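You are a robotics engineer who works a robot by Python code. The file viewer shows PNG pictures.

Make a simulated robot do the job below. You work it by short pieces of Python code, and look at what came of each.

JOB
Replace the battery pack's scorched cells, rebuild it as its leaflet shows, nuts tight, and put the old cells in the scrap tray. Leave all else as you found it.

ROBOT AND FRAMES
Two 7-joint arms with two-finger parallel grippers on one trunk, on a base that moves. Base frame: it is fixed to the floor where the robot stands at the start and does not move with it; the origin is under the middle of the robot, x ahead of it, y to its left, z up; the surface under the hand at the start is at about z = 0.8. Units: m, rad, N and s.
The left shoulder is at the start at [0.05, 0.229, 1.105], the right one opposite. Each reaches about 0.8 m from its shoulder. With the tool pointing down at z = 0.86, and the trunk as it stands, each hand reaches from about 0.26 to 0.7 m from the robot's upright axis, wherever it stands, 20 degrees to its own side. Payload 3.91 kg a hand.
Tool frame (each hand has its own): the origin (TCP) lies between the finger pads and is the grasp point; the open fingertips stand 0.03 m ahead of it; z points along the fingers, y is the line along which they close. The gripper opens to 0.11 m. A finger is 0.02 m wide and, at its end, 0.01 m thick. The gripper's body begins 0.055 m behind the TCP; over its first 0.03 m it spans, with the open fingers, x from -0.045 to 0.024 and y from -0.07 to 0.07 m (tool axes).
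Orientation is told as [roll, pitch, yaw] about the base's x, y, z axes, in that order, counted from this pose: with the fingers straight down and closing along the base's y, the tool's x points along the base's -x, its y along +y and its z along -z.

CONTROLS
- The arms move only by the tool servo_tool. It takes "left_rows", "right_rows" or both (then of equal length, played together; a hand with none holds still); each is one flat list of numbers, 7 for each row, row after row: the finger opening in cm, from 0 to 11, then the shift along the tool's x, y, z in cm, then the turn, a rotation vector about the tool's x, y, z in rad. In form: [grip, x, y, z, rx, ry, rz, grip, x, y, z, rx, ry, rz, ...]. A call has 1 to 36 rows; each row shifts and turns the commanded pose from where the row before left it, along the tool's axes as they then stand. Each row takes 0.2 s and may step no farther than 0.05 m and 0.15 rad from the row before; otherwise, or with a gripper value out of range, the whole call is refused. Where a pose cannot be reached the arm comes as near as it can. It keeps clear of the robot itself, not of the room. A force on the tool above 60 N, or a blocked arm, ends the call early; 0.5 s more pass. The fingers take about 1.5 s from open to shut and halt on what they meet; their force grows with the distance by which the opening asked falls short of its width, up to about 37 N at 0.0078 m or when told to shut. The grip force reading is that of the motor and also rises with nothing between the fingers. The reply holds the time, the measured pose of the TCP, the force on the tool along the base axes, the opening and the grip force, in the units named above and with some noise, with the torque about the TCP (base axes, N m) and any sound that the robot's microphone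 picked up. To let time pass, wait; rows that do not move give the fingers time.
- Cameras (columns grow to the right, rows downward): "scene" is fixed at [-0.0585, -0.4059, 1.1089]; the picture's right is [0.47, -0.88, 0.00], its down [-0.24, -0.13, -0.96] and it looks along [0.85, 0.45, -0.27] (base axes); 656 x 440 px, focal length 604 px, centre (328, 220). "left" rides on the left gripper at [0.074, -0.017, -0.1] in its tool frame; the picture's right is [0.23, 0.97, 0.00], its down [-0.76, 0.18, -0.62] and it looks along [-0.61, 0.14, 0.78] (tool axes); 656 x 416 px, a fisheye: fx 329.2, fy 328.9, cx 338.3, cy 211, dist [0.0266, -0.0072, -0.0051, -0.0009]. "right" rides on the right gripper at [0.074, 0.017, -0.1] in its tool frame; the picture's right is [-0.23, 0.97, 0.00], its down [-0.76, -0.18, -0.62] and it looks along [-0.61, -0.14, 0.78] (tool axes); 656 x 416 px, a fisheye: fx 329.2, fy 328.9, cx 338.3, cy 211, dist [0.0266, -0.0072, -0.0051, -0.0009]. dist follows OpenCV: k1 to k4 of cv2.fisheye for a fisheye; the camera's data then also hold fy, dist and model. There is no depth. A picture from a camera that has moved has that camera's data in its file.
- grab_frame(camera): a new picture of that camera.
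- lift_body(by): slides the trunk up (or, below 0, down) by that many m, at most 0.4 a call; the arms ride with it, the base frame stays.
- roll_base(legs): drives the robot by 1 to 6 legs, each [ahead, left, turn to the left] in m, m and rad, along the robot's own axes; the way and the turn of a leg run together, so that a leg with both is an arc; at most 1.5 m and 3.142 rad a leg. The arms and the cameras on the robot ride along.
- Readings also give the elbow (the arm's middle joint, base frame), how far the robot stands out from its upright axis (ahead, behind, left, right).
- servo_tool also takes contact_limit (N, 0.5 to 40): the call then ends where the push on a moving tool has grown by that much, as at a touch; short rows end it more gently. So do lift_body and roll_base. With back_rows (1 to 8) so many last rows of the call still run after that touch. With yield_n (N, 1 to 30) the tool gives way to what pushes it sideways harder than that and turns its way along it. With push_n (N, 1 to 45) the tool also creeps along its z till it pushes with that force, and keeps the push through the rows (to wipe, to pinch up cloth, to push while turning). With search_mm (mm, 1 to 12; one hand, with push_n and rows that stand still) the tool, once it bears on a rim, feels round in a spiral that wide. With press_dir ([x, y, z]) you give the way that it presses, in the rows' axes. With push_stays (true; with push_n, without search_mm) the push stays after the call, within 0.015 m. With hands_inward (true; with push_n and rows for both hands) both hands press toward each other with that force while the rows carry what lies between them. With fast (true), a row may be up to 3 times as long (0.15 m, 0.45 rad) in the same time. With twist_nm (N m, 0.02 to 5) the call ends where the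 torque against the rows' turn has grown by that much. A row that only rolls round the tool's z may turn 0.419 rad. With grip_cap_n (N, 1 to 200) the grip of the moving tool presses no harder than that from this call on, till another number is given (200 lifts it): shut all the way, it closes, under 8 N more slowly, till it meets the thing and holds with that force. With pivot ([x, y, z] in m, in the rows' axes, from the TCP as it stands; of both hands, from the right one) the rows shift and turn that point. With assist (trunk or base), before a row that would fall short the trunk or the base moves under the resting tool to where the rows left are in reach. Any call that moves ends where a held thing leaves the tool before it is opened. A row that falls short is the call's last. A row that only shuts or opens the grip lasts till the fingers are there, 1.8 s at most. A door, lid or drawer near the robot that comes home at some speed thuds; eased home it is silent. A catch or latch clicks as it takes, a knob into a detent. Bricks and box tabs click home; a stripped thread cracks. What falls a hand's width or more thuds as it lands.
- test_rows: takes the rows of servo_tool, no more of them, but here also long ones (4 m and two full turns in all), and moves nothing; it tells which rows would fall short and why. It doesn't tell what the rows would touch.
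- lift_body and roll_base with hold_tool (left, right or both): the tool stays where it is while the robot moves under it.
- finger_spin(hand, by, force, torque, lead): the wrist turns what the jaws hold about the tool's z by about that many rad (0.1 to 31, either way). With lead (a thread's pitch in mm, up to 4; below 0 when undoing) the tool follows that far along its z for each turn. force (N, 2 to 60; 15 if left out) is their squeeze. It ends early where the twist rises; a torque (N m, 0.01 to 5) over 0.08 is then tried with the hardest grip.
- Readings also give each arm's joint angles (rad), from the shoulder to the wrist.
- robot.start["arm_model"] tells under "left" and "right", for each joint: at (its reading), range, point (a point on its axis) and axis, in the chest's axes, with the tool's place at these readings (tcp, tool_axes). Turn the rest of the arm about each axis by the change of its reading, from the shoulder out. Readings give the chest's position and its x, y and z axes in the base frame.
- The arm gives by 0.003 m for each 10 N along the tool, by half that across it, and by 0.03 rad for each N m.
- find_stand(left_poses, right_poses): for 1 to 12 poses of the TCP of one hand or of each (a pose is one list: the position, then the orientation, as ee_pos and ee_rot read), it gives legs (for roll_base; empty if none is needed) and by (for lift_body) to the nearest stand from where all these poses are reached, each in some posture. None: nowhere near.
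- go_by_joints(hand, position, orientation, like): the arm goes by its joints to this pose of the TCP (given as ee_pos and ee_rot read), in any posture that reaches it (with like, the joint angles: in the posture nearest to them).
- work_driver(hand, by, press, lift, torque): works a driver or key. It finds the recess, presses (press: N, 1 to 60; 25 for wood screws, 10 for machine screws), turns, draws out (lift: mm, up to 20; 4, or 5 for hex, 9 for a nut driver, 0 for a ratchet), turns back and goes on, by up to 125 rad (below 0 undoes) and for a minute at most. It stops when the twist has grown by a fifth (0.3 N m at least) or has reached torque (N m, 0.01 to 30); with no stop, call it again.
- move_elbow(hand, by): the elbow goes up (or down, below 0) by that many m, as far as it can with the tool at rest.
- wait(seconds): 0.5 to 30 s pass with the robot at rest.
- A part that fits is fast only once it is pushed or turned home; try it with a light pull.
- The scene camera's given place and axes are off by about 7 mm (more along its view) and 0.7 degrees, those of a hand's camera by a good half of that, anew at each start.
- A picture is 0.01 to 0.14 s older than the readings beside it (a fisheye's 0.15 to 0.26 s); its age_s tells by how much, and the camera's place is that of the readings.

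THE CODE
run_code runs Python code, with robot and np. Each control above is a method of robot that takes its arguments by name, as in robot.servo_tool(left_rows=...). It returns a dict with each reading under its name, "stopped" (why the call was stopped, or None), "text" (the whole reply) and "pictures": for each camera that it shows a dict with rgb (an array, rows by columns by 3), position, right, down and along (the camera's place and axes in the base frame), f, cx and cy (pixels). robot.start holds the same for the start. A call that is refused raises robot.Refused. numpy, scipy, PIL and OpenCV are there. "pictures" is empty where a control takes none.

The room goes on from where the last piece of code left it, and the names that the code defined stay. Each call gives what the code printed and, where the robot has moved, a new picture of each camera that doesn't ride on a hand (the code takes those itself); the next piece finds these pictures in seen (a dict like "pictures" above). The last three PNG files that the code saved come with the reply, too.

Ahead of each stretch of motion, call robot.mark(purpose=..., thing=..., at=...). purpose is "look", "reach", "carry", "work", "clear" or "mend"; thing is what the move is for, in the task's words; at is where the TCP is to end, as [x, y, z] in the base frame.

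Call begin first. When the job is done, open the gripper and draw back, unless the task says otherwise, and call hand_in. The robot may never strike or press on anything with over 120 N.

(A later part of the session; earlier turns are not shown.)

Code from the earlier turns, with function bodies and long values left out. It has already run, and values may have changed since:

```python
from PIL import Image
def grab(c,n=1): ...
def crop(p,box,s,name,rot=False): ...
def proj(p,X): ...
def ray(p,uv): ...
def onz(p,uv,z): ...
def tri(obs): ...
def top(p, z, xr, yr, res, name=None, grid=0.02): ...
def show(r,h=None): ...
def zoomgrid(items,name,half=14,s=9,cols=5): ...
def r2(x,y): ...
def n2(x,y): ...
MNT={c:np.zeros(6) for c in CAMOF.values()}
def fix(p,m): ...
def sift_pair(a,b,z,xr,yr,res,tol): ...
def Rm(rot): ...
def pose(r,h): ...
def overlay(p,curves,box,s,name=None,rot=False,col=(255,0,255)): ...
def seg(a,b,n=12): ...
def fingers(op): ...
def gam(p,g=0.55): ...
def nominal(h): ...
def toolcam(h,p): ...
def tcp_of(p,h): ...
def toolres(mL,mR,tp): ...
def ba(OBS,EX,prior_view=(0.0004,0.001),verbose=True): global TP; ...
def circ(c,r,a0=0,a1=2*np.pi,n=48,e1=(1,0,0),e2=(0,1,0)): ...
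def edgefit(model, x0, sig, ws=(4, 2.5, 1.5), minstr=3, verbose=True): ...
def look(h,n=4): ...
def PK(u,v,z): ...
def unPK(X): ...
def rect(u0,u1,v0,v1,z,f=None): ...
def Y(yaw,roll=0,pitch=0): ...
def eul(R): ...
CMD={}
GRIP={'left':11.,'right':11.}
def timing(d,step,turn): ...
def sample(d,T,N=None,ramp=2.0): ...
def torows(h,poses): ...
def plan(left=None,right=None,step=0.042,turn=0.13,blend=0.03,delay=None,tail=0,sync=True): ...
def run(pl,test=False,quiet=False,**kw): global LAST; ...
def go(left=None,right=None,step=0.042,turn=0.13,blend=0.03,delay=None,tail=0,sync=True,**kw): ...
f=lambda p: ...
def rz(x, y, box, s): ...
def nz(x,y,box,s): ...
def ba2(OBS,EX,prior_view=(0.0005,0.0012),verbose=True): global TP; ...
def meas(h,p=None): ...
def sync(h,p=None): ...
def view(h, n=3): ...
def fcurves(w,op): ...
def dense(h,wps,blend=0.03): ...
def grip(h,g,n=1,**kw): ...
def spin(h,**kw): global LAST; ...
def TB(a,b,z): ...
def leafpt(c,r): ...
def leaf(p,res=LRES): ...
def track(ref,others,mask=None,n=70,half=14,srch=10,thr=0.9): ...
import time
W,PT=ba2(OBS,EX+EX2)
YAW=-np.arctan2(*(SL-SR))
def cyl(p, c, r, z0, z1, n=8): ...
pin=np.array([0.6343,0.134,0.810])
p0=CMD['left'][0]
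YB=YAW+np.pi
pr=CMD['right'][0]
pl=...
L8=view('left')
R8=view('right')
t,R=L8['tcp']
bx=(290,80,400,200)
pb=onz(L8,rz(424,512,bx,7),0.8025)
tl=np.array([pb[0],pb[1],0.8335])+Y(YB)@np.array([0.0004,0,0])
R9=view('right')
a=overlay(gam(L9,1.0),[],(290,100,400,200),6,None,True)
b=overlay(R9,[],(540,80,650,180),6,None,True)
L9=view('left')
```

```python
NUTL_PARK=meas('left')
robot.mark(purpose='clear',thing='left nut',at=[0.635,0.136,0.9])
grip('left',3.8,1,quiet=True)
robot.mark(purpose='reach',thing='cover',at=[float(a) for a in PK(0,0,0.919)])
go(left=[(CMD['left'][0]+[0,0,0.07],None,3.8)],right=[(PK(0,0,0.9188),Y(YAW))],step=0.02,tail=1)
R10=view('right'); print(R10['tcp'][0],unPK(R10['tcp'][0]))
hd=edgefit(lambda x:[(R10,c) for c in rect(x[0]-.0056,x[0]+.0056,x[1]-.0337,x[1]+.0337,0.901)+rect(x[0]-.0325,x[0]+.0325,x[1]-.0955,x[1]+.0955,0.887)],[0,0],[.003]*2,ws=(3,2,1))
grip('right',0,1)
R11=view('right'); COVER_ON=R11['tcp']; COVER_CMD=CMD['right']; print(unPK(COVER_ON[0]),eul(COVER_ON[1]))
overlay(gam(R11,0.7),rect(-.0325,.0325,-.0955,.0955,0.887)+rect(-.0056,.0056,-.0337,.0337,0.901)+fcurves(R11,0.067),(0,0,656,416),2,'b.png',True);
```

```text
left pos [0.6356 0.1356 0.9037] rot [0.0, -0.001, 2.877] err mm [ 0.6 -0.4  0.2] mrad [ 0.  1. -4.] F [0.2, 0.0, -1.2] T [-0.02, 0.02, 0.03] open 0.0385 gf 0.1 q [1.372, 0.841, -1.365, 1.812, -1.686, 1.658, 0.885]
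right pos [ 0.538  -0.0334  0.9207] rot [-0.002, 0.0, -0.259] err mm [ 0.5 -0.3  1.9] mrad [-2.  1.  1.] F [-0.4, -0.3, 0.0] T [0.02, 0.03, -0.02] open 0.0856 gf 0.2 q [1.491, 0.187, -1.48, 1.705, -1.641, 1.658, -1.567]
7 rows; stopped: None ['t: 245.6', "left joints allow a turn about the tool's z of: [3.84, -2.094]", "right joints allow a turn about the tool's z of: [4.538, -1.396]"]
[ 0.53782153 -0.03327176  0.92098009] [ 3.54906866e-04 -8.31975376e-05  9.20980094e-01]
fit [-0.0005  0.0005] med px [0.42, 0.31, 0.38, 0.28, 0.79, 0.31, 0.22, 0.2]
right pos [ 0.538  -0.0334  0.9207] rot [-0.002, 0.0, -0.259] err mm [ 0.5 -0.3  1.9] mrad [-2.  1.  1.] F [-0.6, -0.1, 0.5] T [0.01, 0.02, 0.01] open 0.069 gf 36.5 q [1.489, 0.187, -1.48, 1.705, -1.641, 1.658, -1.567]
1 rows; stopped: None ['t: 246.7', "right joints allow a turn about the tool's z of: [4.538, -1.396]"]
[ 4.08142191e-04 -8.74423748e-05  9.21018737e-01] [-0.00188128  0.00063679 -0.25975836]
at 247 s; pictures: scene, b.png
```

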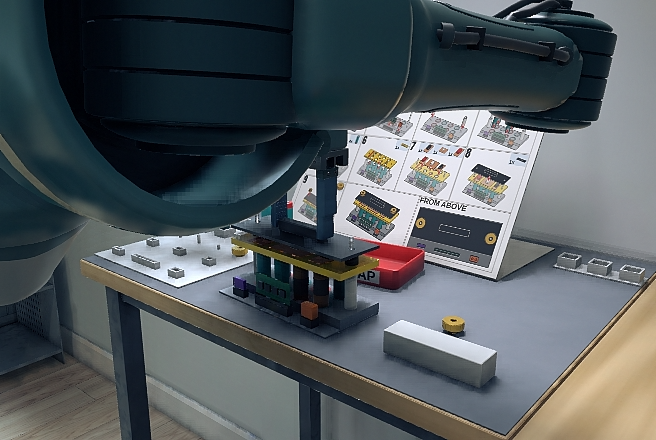

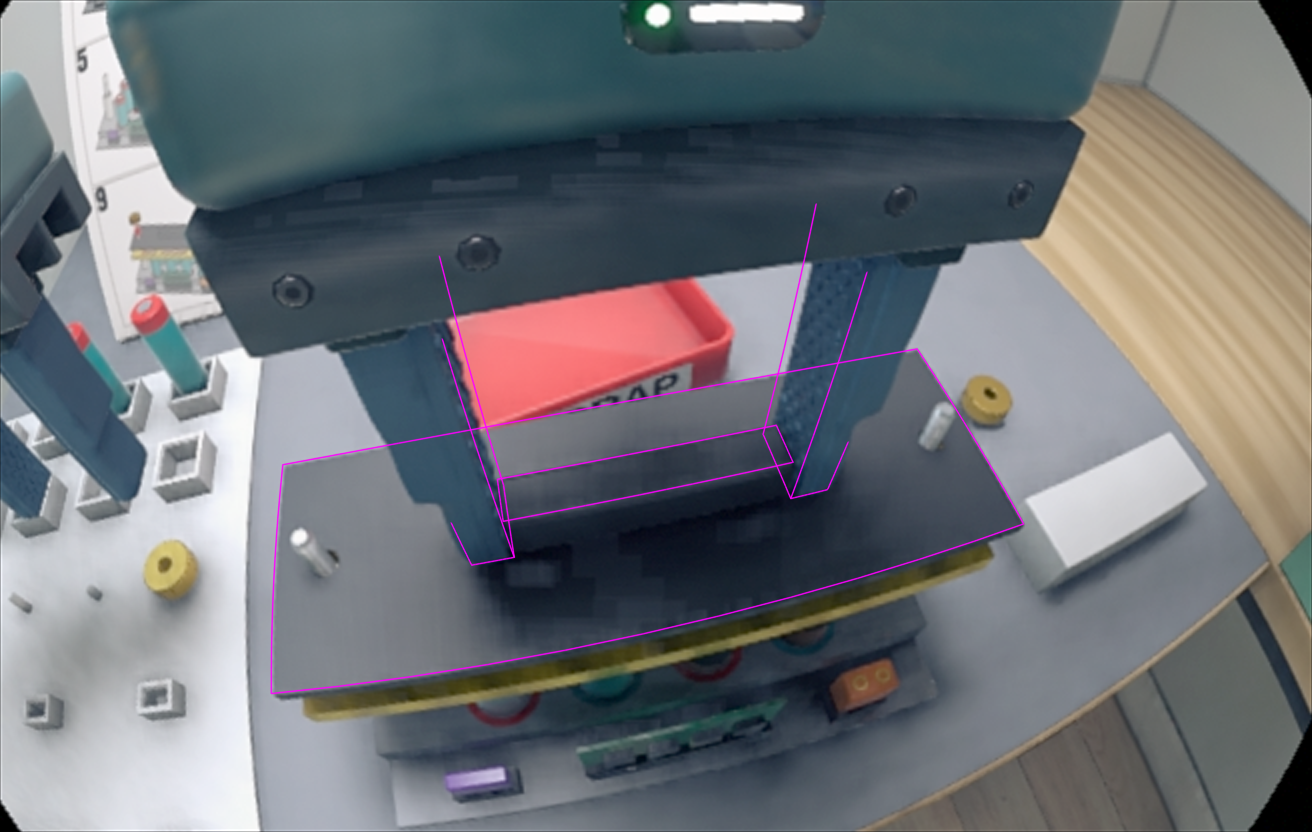

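```python
CMD['right']=(CMD['right'][0]+[0,0,0.002],CMD['right'][1]); COVER_CMD=CMD['right']
BC=np.mean([PT[k] for k in('blockFR','blockBR','blockBL','blockFL')],0); d=PT['blockBL']+PT['blockFL']-PT['blockBR']-PT['blockFR']; YT=-np.arctan2(d[0],d[1]); print(BC,YT)
robot.mark(purpose='carry',thing='cover',at=[float(BC[0]),float(BC[1]),0.86])
r=go(right=[(CMD['right'][0]+[0,0,0.036],None,0)],step=0.006,contact_limit=8)
if not r['stopped']:
    go(right=[(CMD['right'][0]+[0,0,0.016],None,0),([BC[0],BC[1],0.972],Y(YT)),([BC[0],BC[1],0.90],Y(YT))],blend=0.02,tail=1)
S5=fix(grab('scene',4),MNT['scene']); R12=view('right'); L10=view('left')
overlay(gam(S5,0.7),[],(210,190,540,400),4,'a.png')
overlay(gam(R12,0.7),[],(0,0,656,416),2,'b.png',True)
overlay(gam(L10,0.7),[],(0,0,656,416),2,'c.png',True);
```

```text
[ 0.46831343 -0.23301273  0.82501542] -0.19796110687715499
right pos [ 0.5379 -0.0328  0.957 ] rot [-0.002, 0.0, -0.259] err mm [0.4 0.3 0.2] mrad [-2.  1.  1.] F [-0.7, -0.6, -0.2] T [0.02, 0.03, 0.02] open 0.069 gf 36.7 q [1.546, 0.178, -1.429, 1.695, -1.578, 1.712, -1.564]
8 rows; stopped: None ['t: 248.8', "right joints allow a turn about the tool's z of: [4.538, -1.396]"]
right pos [ 0.468  -0.2324  0.9014] rot [-0.005, -0.001, -0.199] err mm [-0.3  0.6  1.4] mrad [-5.  0. -1.] F [1.4, -0.2, -0.2] T [0.0, -0.01, 0.02] open 0.069 gf 37.2 q [1.363, 0.892, -1.403, 2.171, -1.677, 1.651, -1.876]
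10 rows; stopped: None ['t: 251.0', "right joints allow a turn about the tool's z of: [4.887, -1.047]"]
at 251 s; pictures: scene, a.png, b.png, c.png
```

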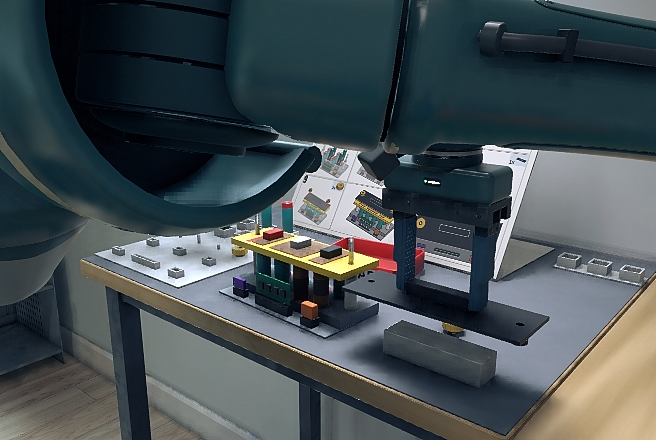

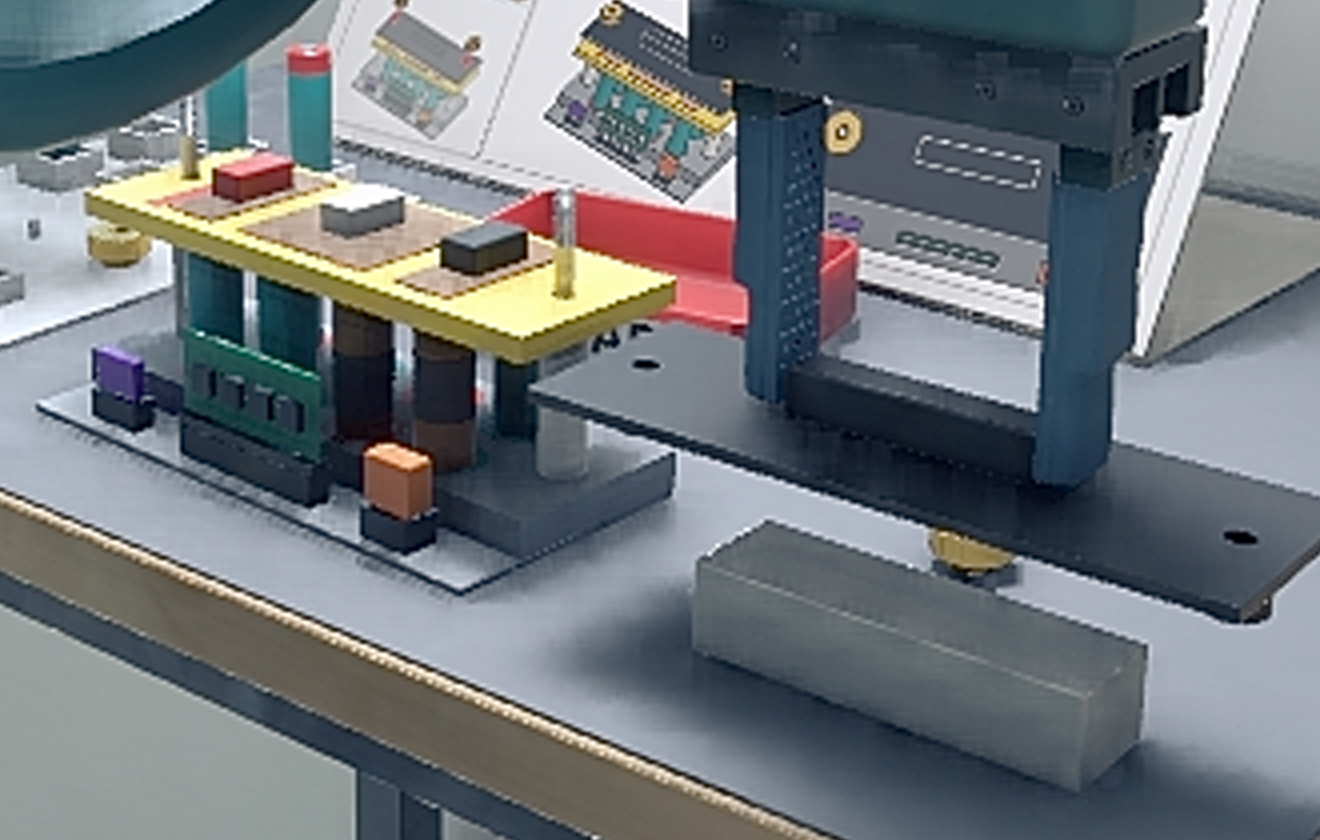

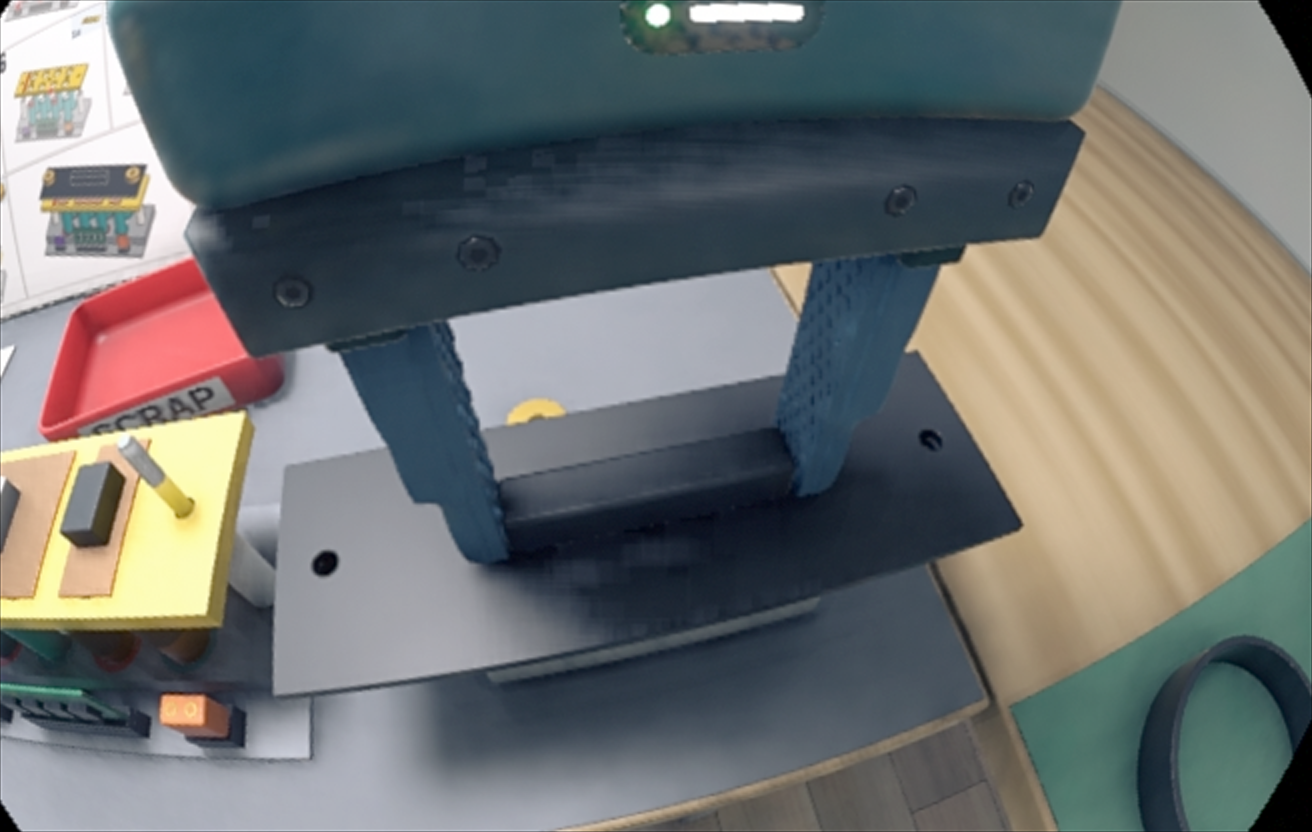

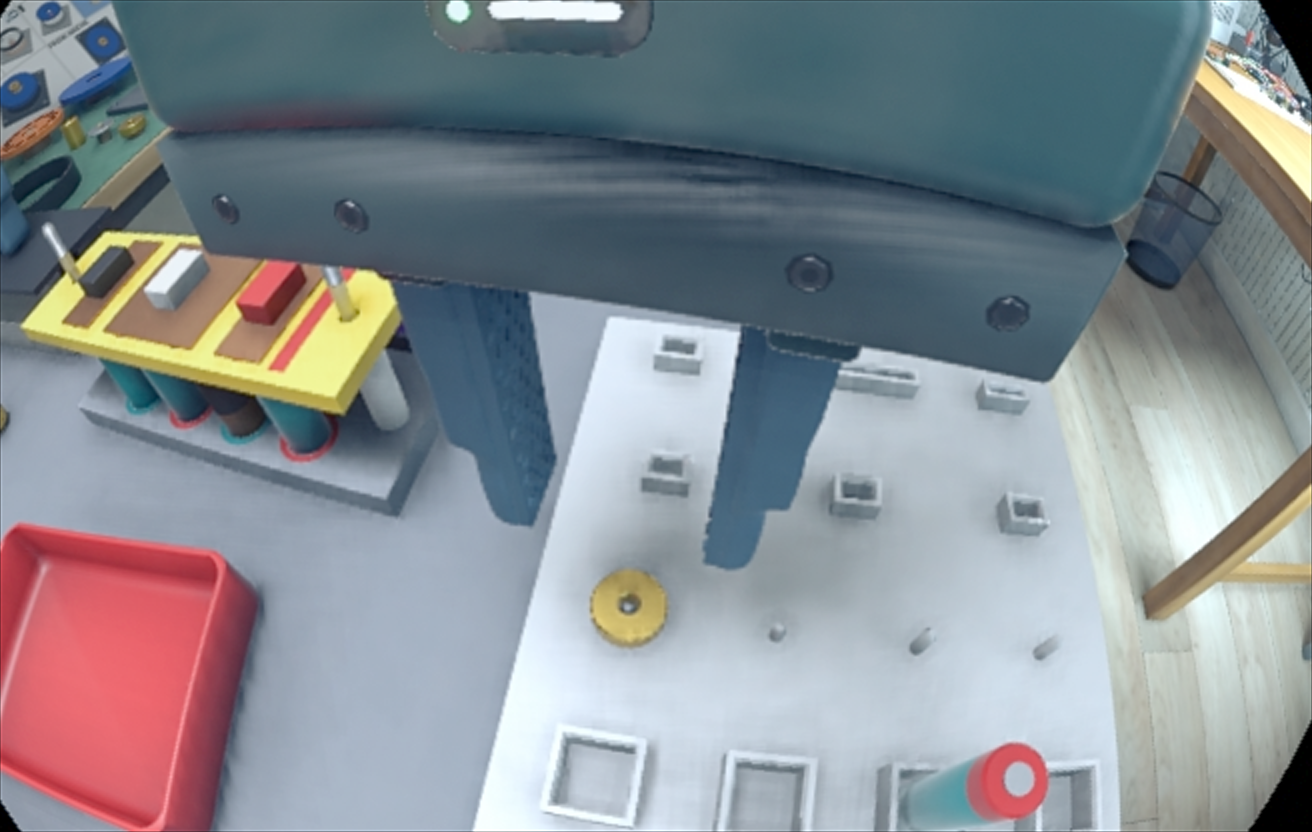

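```python
robot.mark(purpose='carry',thing='cover',at=[float(BC[0]),float(BC[1]),0.862])
go(right=[([BC[0],BC[1],0.867],Y(YT))],step=0.02,quiet=True)
go(right=[([BC[0],BC[1],0.858],Y(YT))],step=0.003,contact_limit=3)
R13=view('right'); COVER_PARK=R13['tcp']; print(COVER_PARK[0],eul(COVER_PARK[1]))
def tabs(x):
    out=[]
    for v0 in (x[0],0,-x[0]):
        out+=rect(-x[1],x[1],v0-x[2],v0+x[2],x[3])
    return out
tb=edgefit(lambda x:[(p,c) for p in (S5,L10) for c in tabs(x)]+[(R12,c) for c in tabs(x)[8:]],[0.048,0.014,0.006,0.880],[.003]*4,ws=(3,2,1.2))
cs=tabs(tb)+rect(-.0325,.0325,-.0955,.0955,0.870)+rect(-.026,.026,-.027,.027,0.871)+rect(-.026,.026,.039,.057,0.871)+rect(-.026,.026,-.057,-.039,0.871)
overlay(S5,cs,(225,215,385,290),8,'a.png')
overlay(L10,cs,(445,190,656,320),6,'b.png',True)
overlay(R12,cs,(510,85,656,220),7,'c.png',True);
```

```text
right pos [ 0.4679 -0.2329  0.8628] rot [-0.004, -0.001, -0.199] err mm [-0.4  0.1  4.8] mrad [-4. -0. -1.] F [-0.9, -1.4, 0.2] T [0.04, -0.01, 0.0] open 0.069 gf 37.3 q [1.288, 0.89, -1.452, 2.152, -1.777, 1.583, -1.892]
5 rows; stopped: stopped in row 4 (right hand): the force on the tool changed by as much as was asked; the commanded pose now lies on the row's line, as far along as the tool got ['t: 253.5', "right joints allow a turn about the tool's z of: [5.061, -1.047]", "stopped in row 4 (right hand): the force on the tool changed by as much as was asked; the commanded pose now lies on the row's line, as far along as the tool got"]
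[ 0.46851831 -0.23292484  0.86325863] [-0.00344725 -0.00162891 -0.19926657]
fit [0.0497 0.0121 0.0061 0.8806] med px [0.48, 0.4, 0.75, 0.31, 0.1, 0.13, 0.5, 0.1, 0.12, 0.33, 0.38, 0.31, 0.18, 0.34, 0.91, 0.28, 0.23, 0.68, 0.59, 0.73, 0.25, 0.49, 0.98, 0.33, 0.6, 0.48, 0.03, 0.95]
at 253 s; pictures: scene, a.png, b.png, c.png
```

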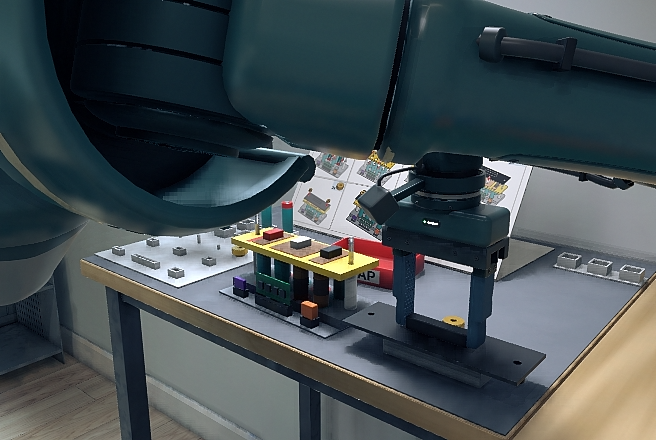

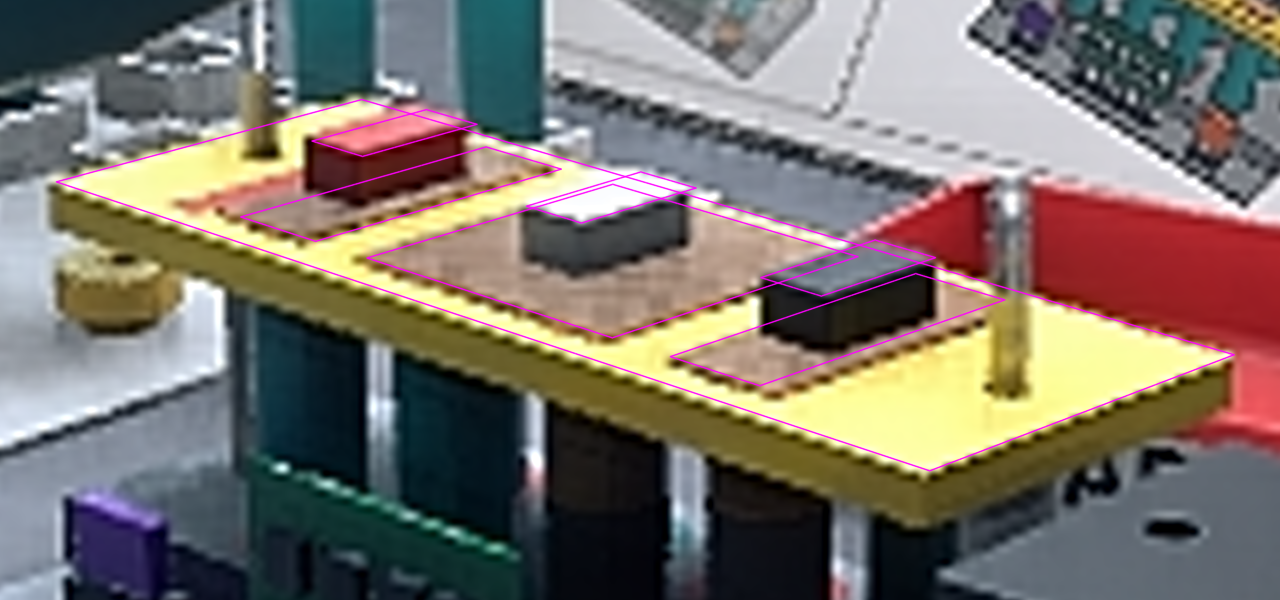

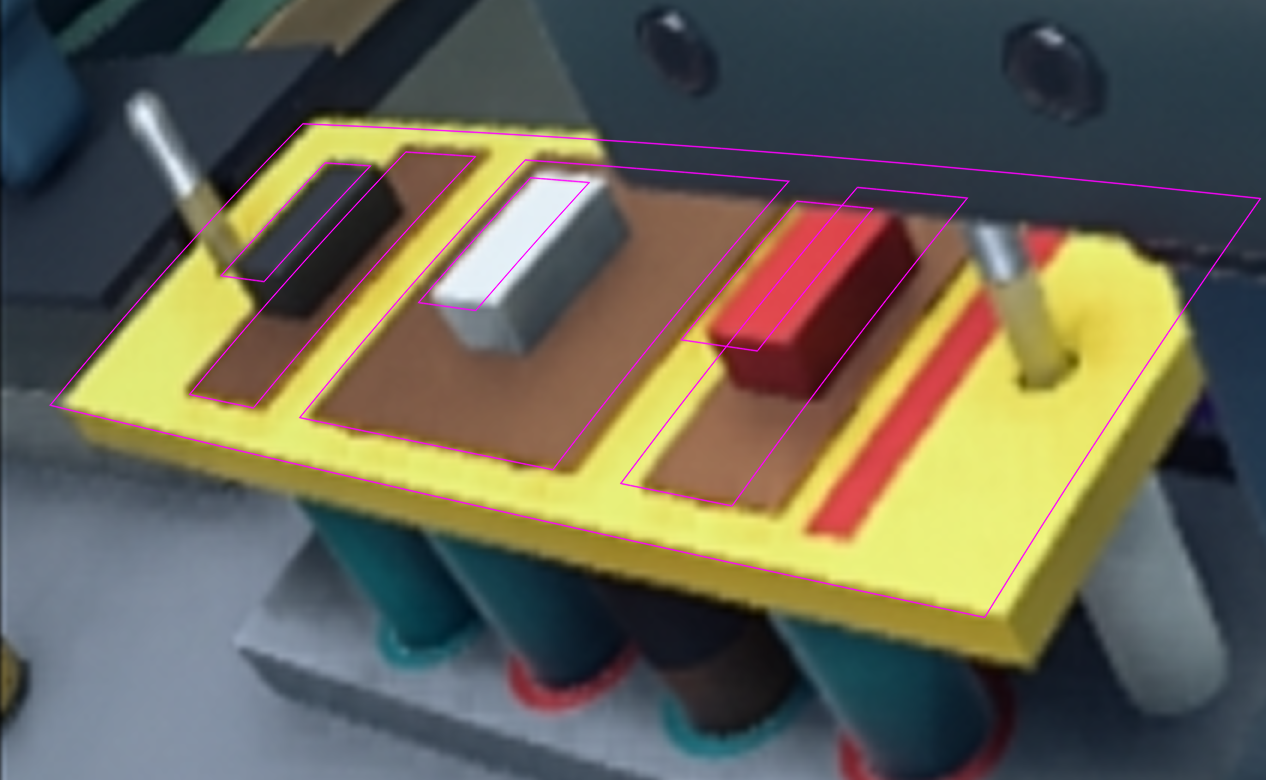

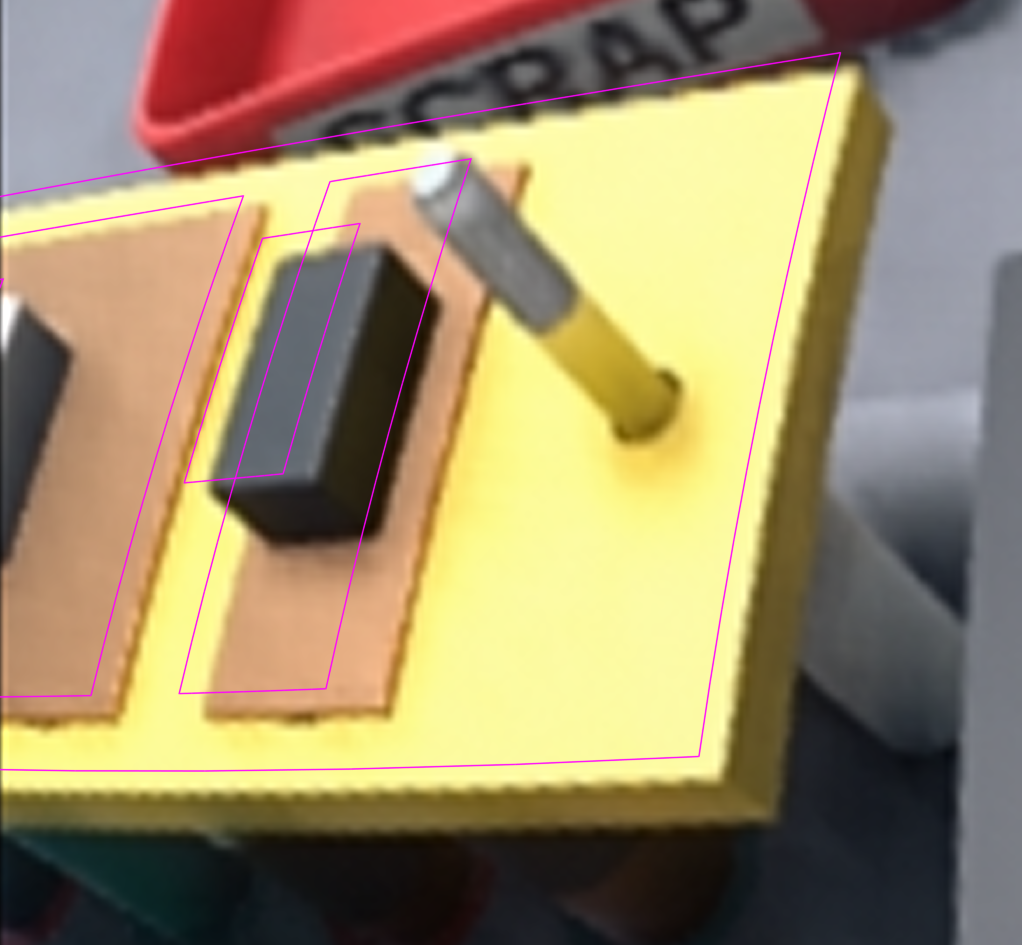

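```python
CMD['right']=COVER_PARK
robot.mark(purpose='clear',thing='cover',at=[float(BC[0]),float(BC[1]),0.95])
grip('right',8.4,1,quiet=True)
pl0=CMD['left'][0]
tl=PK(0,0.05,0.935)
robot.mark(purpose='reach',thing='red bus bar',at=[float(a) for a in PK(0,0.05,0.9025)])
go(left=[(pl0+[-0.015,-0.02,0.05],None,2.6),(PK(0,0.05,0.958),Y(YB)),(tl,Y(YB))],right=[(CMD['right'][0]+[0,0,0.09],None,8.4)],blend=0.025)
pa=robot.grab_frame(camera='left')['pictures']['left']; time.sleep(0.8); pb_=robot.grab_frame(camera='left')['pictures']['left']; time.sleep(0.8); pc=robot.grab_frame(camera='left')['pictures']['left']
for p in (pa,pb_,pc): print(tcp_of(p,'left')[0],p['age_s'],np.abs(p['rgb'].astype(float)-pc['rgb']).mean())
L11=view('left'); R14=view('right')
overlay(L11,cs,(0,0,656,416),2,'a.png',True)
overlay(R14,cs,(0,0,656,416),2,'b.png',True);
```

```text
left pos [0.5488 0.0167 0.9348] rot [-0.002, -0.001, 2.879] err mm [-1.6  1.5 -0.2] mrad [ 2.  0. -2.] F [-0.1, -0.9, -0.3] T [0.0, -0.01, 0.01] open 0.0263 gf 0.1 q [1.429, 0.529, -1.361, 1.944, -1.635, 1.745, 1.33]
right pos [ 0.4664 -0.2358  0.9532] rot [-0.004, -0.002, -0.199] err mm [-2.1 -2.9 -0.1] mrad [-1. -0.  0.] F [-0.5, 0.5, -0.3] T [-0.02, 0.03, 0.01] open 0.0839 gf 0.1 q [1.45, 0.89, -1.314, 2.168, -1.546, 1.749, -1.871]
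7 rows; stopped: None ['t: 255.9', "left joints allow a turn about the tool's z of: [4.189, -1.571]", "right joints allow a turn about the tool's z of: [4.887, -1.047]"]
[0.54896812 0.01477144 0.93613548] 0.24 22.90727114602877
[0.54896812 0.01477144 0.93613548] 0.24 14.50943460756723
[0.54896812 0.01477144 0.93613548] 0.24 0.0
at 256 s; pictures: scene, a.png, b.png
```

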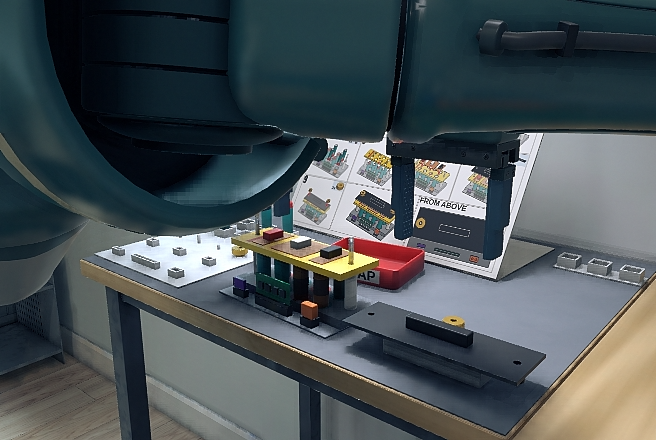

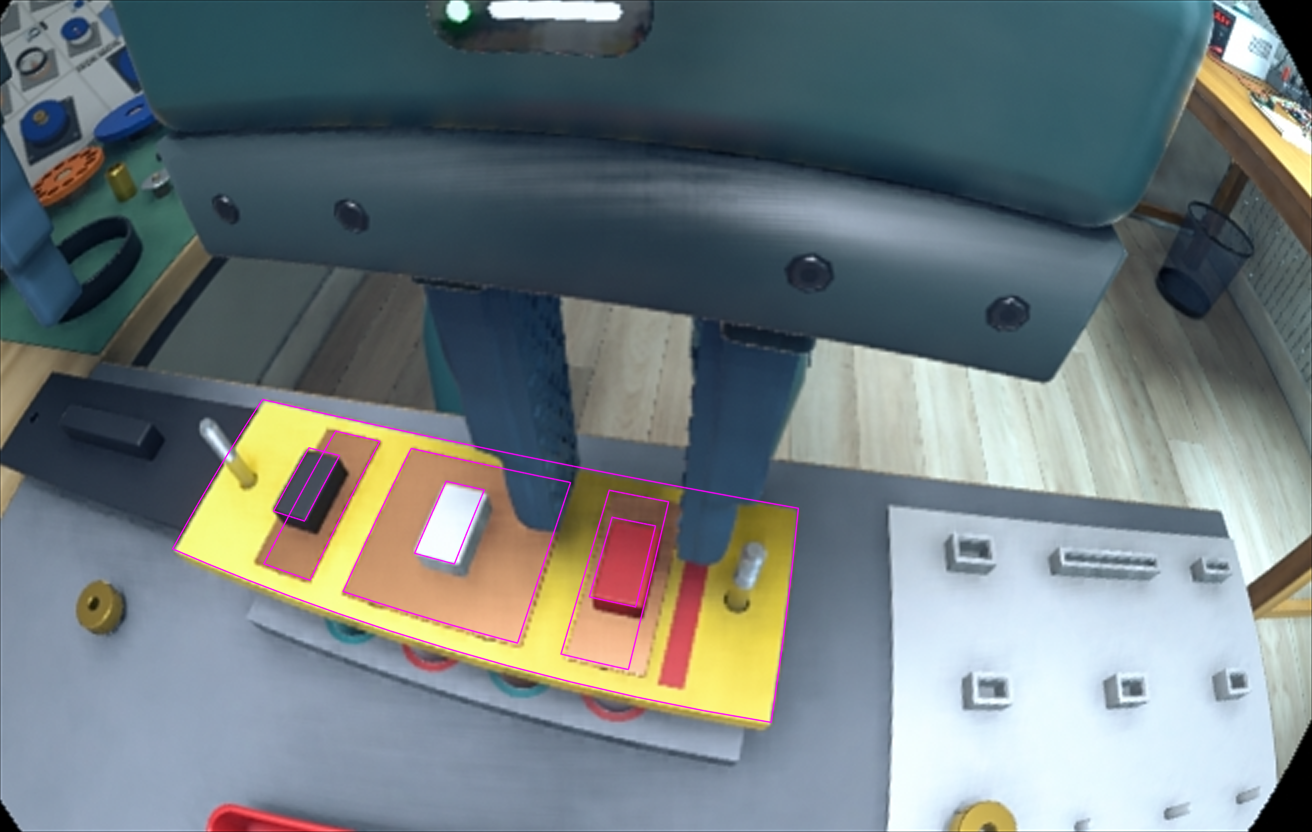

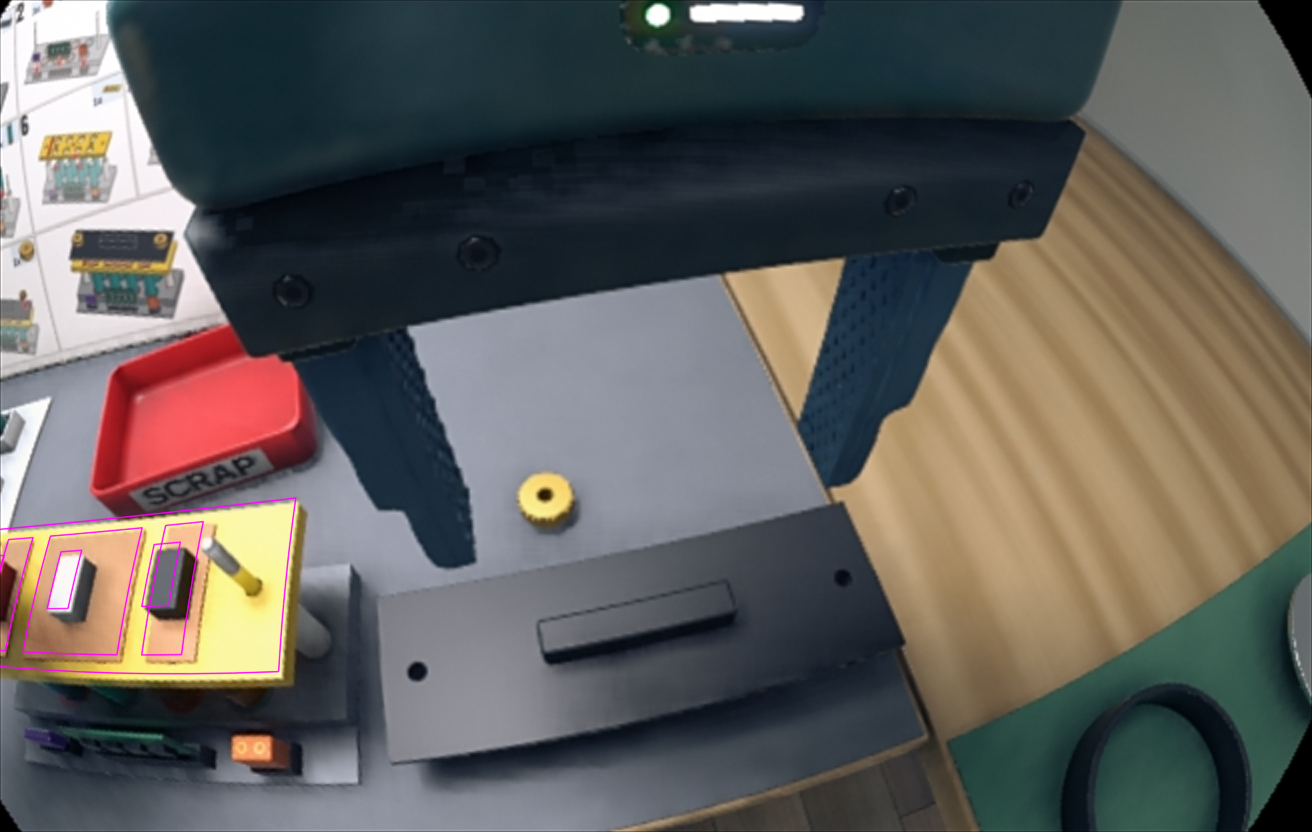

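```python
hz=edgefit(lambda x:[(p,c) for p in (S5,L10,L11,R14,R12) for c in rect(x[0]-x[2],x[0]+x[2],x[1]-x[3],x[1]+x[3],x[4])],[0,0,0.0325,0.0955,0.869],[.003]*5,ws=(4,2.5,1.5))
def tabs2(x):
    out=[]
    for k in range(3): out+=rect(x[3]-0.012,x[3]+0.012,x[k]-x[4],x[k]+x[4],x[5])
    return out
tb=edgefit(lambda x:[(p,c) for p in (S5,L10,L11) for c in tabs2(x)]+[(R14,c) for c in tabs2(x)[4:]],[0.051,0,-0.051,0,0.0062,0.8795],[.003]*6,ws=(3,2,1.2))
def frame(c,yaw): return lambda u,v,z: np.array([c[0]+u*np.cos(yaw)-v*np.sin(yaw),c[1]+u*np.sin(yaw)+v*np.cos(yaw),z])
def nests(x,inner=True):
    F=frame(x[:2],x[2]); out=[]
    for k in (-1,0,1):
        out+=rect(-x[4],x[4],k*x[3]-x[5],k*x[3]+x[5],x[6],F)
        if inner: out+=rect(-x[4]+x[7],x[4]-x[7],k*x[3]-x[5]+x[7],k*x[3]+x[5]-x[7],x[6],F)
    return out
ns=edgefit(lambda x:[(p,c) for p in (L10,L11,W['L1']) for c in nests(x)],[0.5945,0.220,-0.2,0.0693,0.0068,0.0085,0.812,0.0028],[.003,.003,.02,.002,.001,.001,.002,.001],ws=(2.5,1.5,1.0))
overlay(L10,nests(ns),(120,140,350,200),5.6,'a.png',True)
overlay(L11,nests(ns),(20,50,190,95),7.6,'b.png',True)
overlay(L11,tabs2(tb)+rect(hz[0]-hz[2],hz[0]+hz[2],hz[1]-hz[3],hz[1]+hz[3],hz[4]),(245,45,580,225),3.9,'c.png',True);
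```

```text
fit [-5.000e-04 -3.000e-04  3.300e-02  9.600e-02  8.679e-01] med px [1.35, 1.23, 1.35, 1.34, 0.35, 1.38, 0.44, 1.36, 0.05, 0.19, 0.13, 0.3, 0.26, 0.3, None, 0.9, 0.23, 0.12, None, 0.11]
fit [ 5.060e-02 -0.000e+00 -5.080e-02 -6.000e-04  6.800e-03  8.794e-01] med px [0.1, 0.35, 1.07, 1.05, 1.06, 0.06, 0.67, 0.96, 0.66, 0.64, 0.8, None, 0.56, 0.69, 0.17, 0.29, 0.48, 0.98, 0.06, 0.48, 0.12, 0.33, 0.06, 0.87, 0.2, 0.13, 0.3, 0.72, 0.04, 0.3, 0.21, 0.73, 0.13, 0.26, 0.03, 0.73, 0.12, 0.55, 0.2, 0.36, 0.07, 0.75, 0.1, 0.04]
fit [ 0.5945  0.2202 -0.1991  0.07    0.0051  0.0077  0.8108  0.0019] med px [0.5, 0.2, 0.55, 0.36, 0.17, 0.3, 0.73, 0.5, 0.29, 0.25, 0.37, 0.32, 0.04, 0.11, 0.54, 0.28, 0.37, 0.2, 0.45, 0.41, 0.52, 0.28, 0.31, 0.27, 0.25, 0.01, 0.01, 0.13, 0.41, 0.12, 0.13, 0.27, 0.09, 0.17, 0.09, 0.24, None, 0.29, 0.26, 0.3, 0.15, 0.16, 0.6, 0.1, 0.99, 0.3, 0.43, 0.52, 0.55, 0.41, 0.48, 0.26, 0.7, 0.83, 0.14, 0.2, 0.54, 0.4, 0.78, 0.25, 0.5, 0.64, 0.1, 0.31, 0.46, 0.39, 0.55, 0.24, 0.37, 0.45, 0.12, 0.13]
at 256 s; pictures: a.png, b.png, c.png
```

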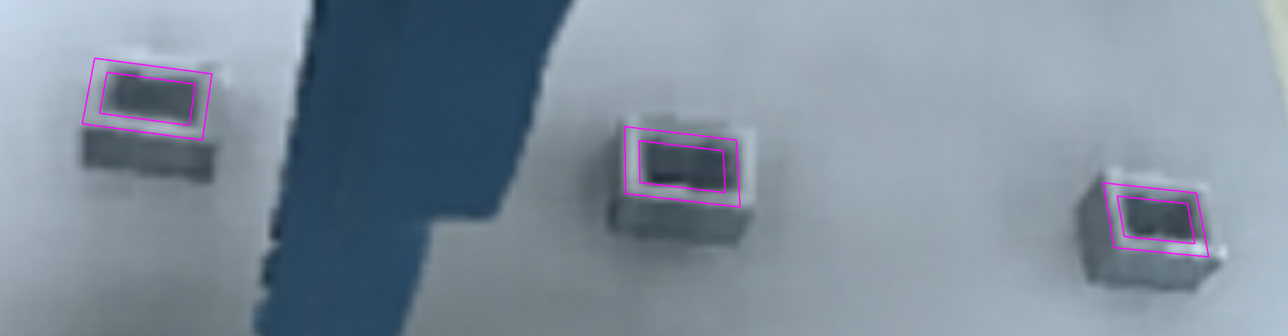

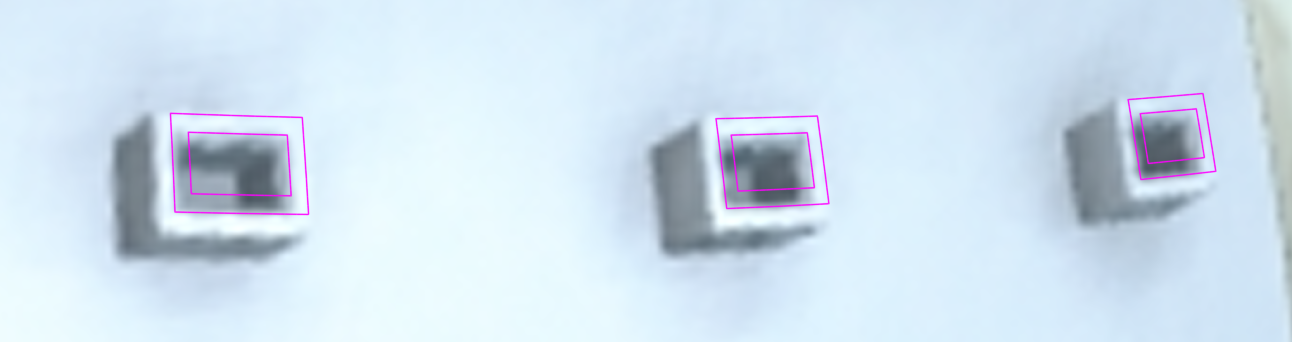

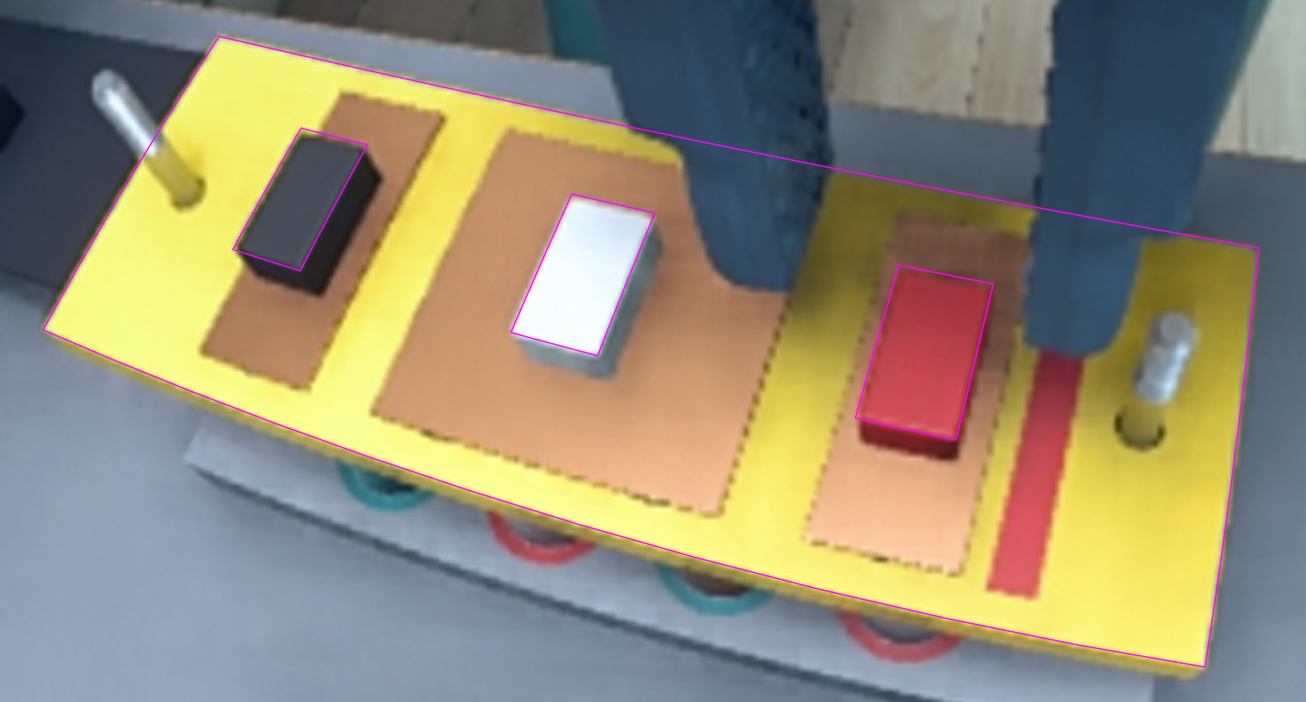

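```python
BARV=dict(red=0.0508,white=0.0,black=-0.0508); BAR_ON={}; BAR_PARK={}
tl=PK(-0.0005,BARV['red'],0.9015)
robot.mark(purpose='reach',thing='red bus bar',at=[float(a) for a in tl])
go(left=[(tl,Y(YB))],step=0.014,tail=1)
grip('left',0,1)
L12=view('left'); BAR_ON['red']=(L12['tcp'],CMD['left']); print(unPK(L12['tcp'][0]))
robot.mark(purpose='carry',thing='red bus bar',at=[0.608,0.289,0.843])
r=go(left=[(tl+[0,0,0.012],None,0)],step=0.003,contact_limit=20)
L13=view('left'); S6=fix(grab('scene',4),MNT['scene'])
hc=rect(-.033,.033,-.096,.096,0.868)
overlay(S6,hc,(225,200,385,290),8,'a.png')
overlay(gam(L13,0.8),hc,(200,60,620,260),3,'b.png',True);
```

```text
left pos [0.5493 0.0179 0.9028] rot [-0.002, -0.001, 2.879] err mm [-0.8  1.8  1.3] mrad [ 2.  0. -2.] F [1.0, 0.1, 2.0] T [0.05, -0.01, -0.06] open 0.0263 gf 0.1 q [1.374, 0.539, -1.403, 1.941, -1.705, 1.693, 1.312]
6 rows; stopped: None ['t: 257.2', "left joints allow a turn about the tool's z of: [4.189, -1.745]"]
left pos [0.5491 0.0177 0.9026] rot [-0.002, -0.001, 2.877] err mm [-1.   1.6  1.1] mrad [ 2.  0. -4.] F [-0.3, -0.5, 0.2] T [0.02, 0.02, -0.01] open 0.0127 gf 37.2 q [1.374, 0.539, -1.405, 1.941, -1.705, 1.693, 1.314]
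1 rows; stopped: None ['t: 258.0', "left joints allow a turn about the tool's z of: [4.189, -1.745]"]
[-0.00116849  0.05168012  0.90231228]
left pos [0.5501 0.0177 0.9144] rot [-0.003, -0.001, 2.877] err mm [0.  1.6 0.9] mrad [ 3.  0. -4.] F [-0.6, -0.6, -1.6] T [0.08, -0.02, -0.01] open 0.0127 gf 37.1 q [1.395, 0.532, -1.389, 1.941, -1.681, 1.714, 1.319]
6 rows; stopped: None ['t: 259.5', "left joints allow a turn about the tool's z of: [4.189, -1.745]"]
at 260 s; pictures: scene, a.png, b.png
```

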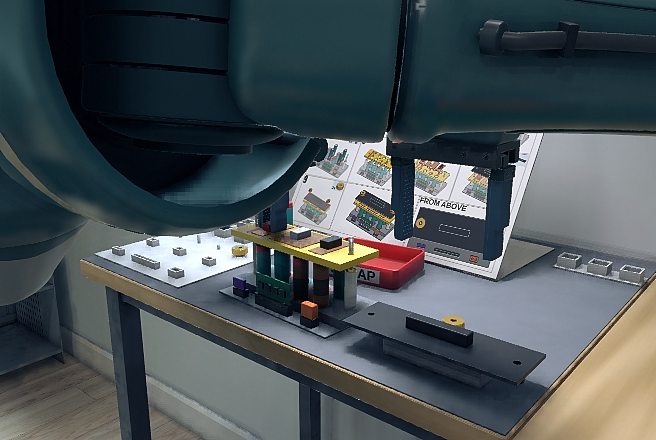

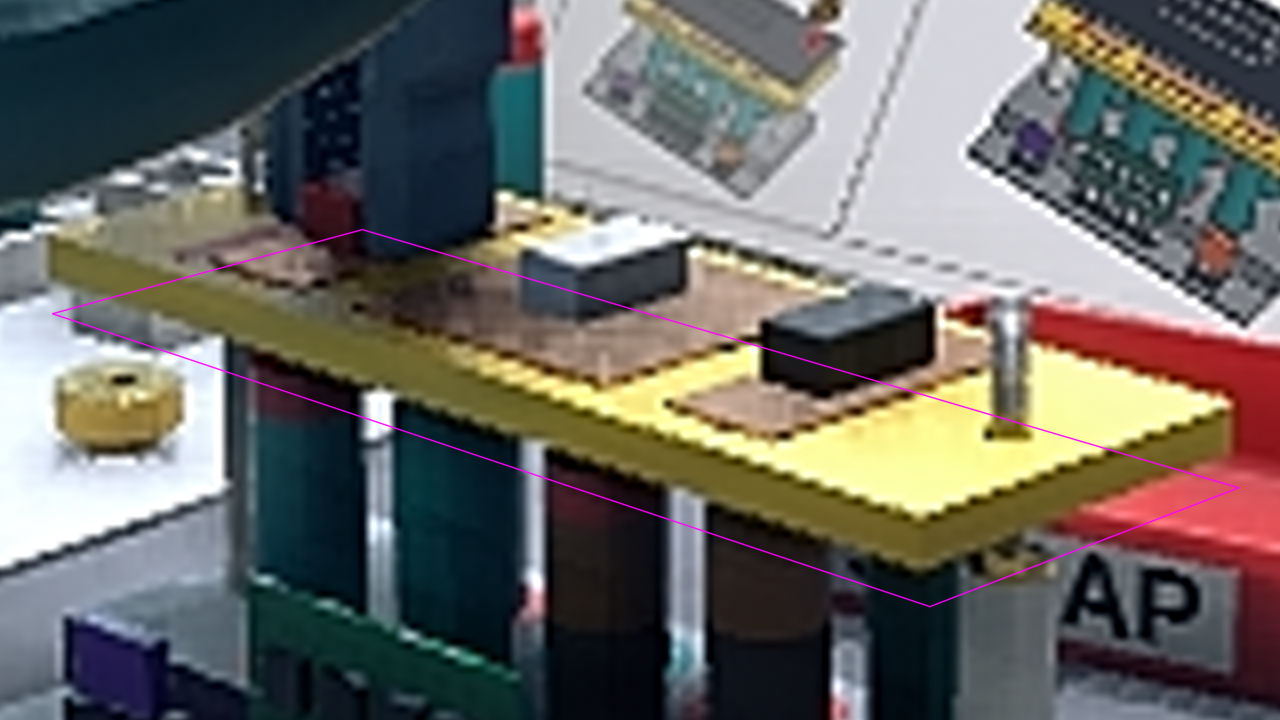

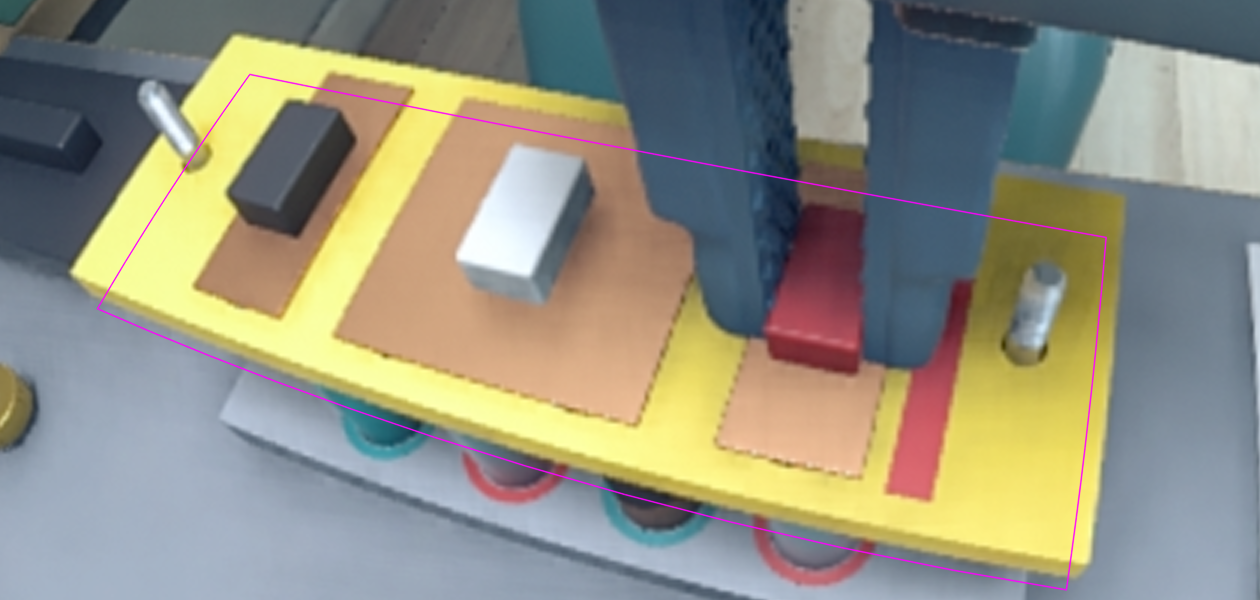

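```python
robot.mark(purpose='mend',thing='cell holder with bus bars',at=[float(a) for a in BAR_ON['red'][1][0]])
r=go(left=[(BAR_ON['red'][1][0],None,0)],step=0.004,contact_limit=5)
L14=view('left'); S6=fix(grab('scene',4),MNT['scene']); print(unPK(L14['tcp'][0]))
overlay(S6,hc,(225,200,385,290),8,'a.png')
TC=np.array([0.665,-0.072])
tr=edgefit(lambda x:[(p,c[2:-2]) for p in (W['L5'],W['R2'],R14,W['L7'],W['L1']) for c in rect(-x[3],x[3],-x[4],x[4],x[5],frame(x[:2],x[2]))],[0.672,-0.068,-0.43,0.045,0.062,0.828],[.01,.01,.1,.01,.01,.004],ws=(10,6,3,2))
tcs=rect(-tr[3],tr[3],-tr[4],tr[4],tr[5],frame(tr[:2],tr[2]))
a=overlay(W['L5'],tcs,(50,10,260,220),3,None,True); b=overlay(W['R2'],tcs,(430,10,640,220),3,None,True); Image.fromarray(np.hstack([a,b])).save('b.png')
```

```text
left pos [0.5493 0.0159 0.9029] rot [-0.003, -0.001, 2.877] err mm [-0.8 -0.2  1.4] mrad [ 3.  0. -4.] F [0.0, 0.4, -0.5] T [0.08, -0.07, -0.04] open 0.0127 gf 36.8 q [1.375, 0.532, -1.403, 1.937, -1.705, 1.696, 1.316]
5 rows; stopped: None ['t: 260.8', "left joints allow a turn about the tool's z of: [4.189, -1.745]"]
[-4.99159592e-04  5.00469928e-02  9.02908455e-01]
fit [ 0.6773 -0.0654 -0.0642  0.0546  0.0643  0.8268] med px [0.2, 1.13, 0.59, 0.39, 0.23, 1.13, 0.34, 0.51, 0.48, 0.84, 0.16, 0.33, 0.24, 0.79, 0.23, 0.24, 0.5, 0.09, 0.85, 0.27]
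at 261 s; pictures: scene, a.png, b.png
```

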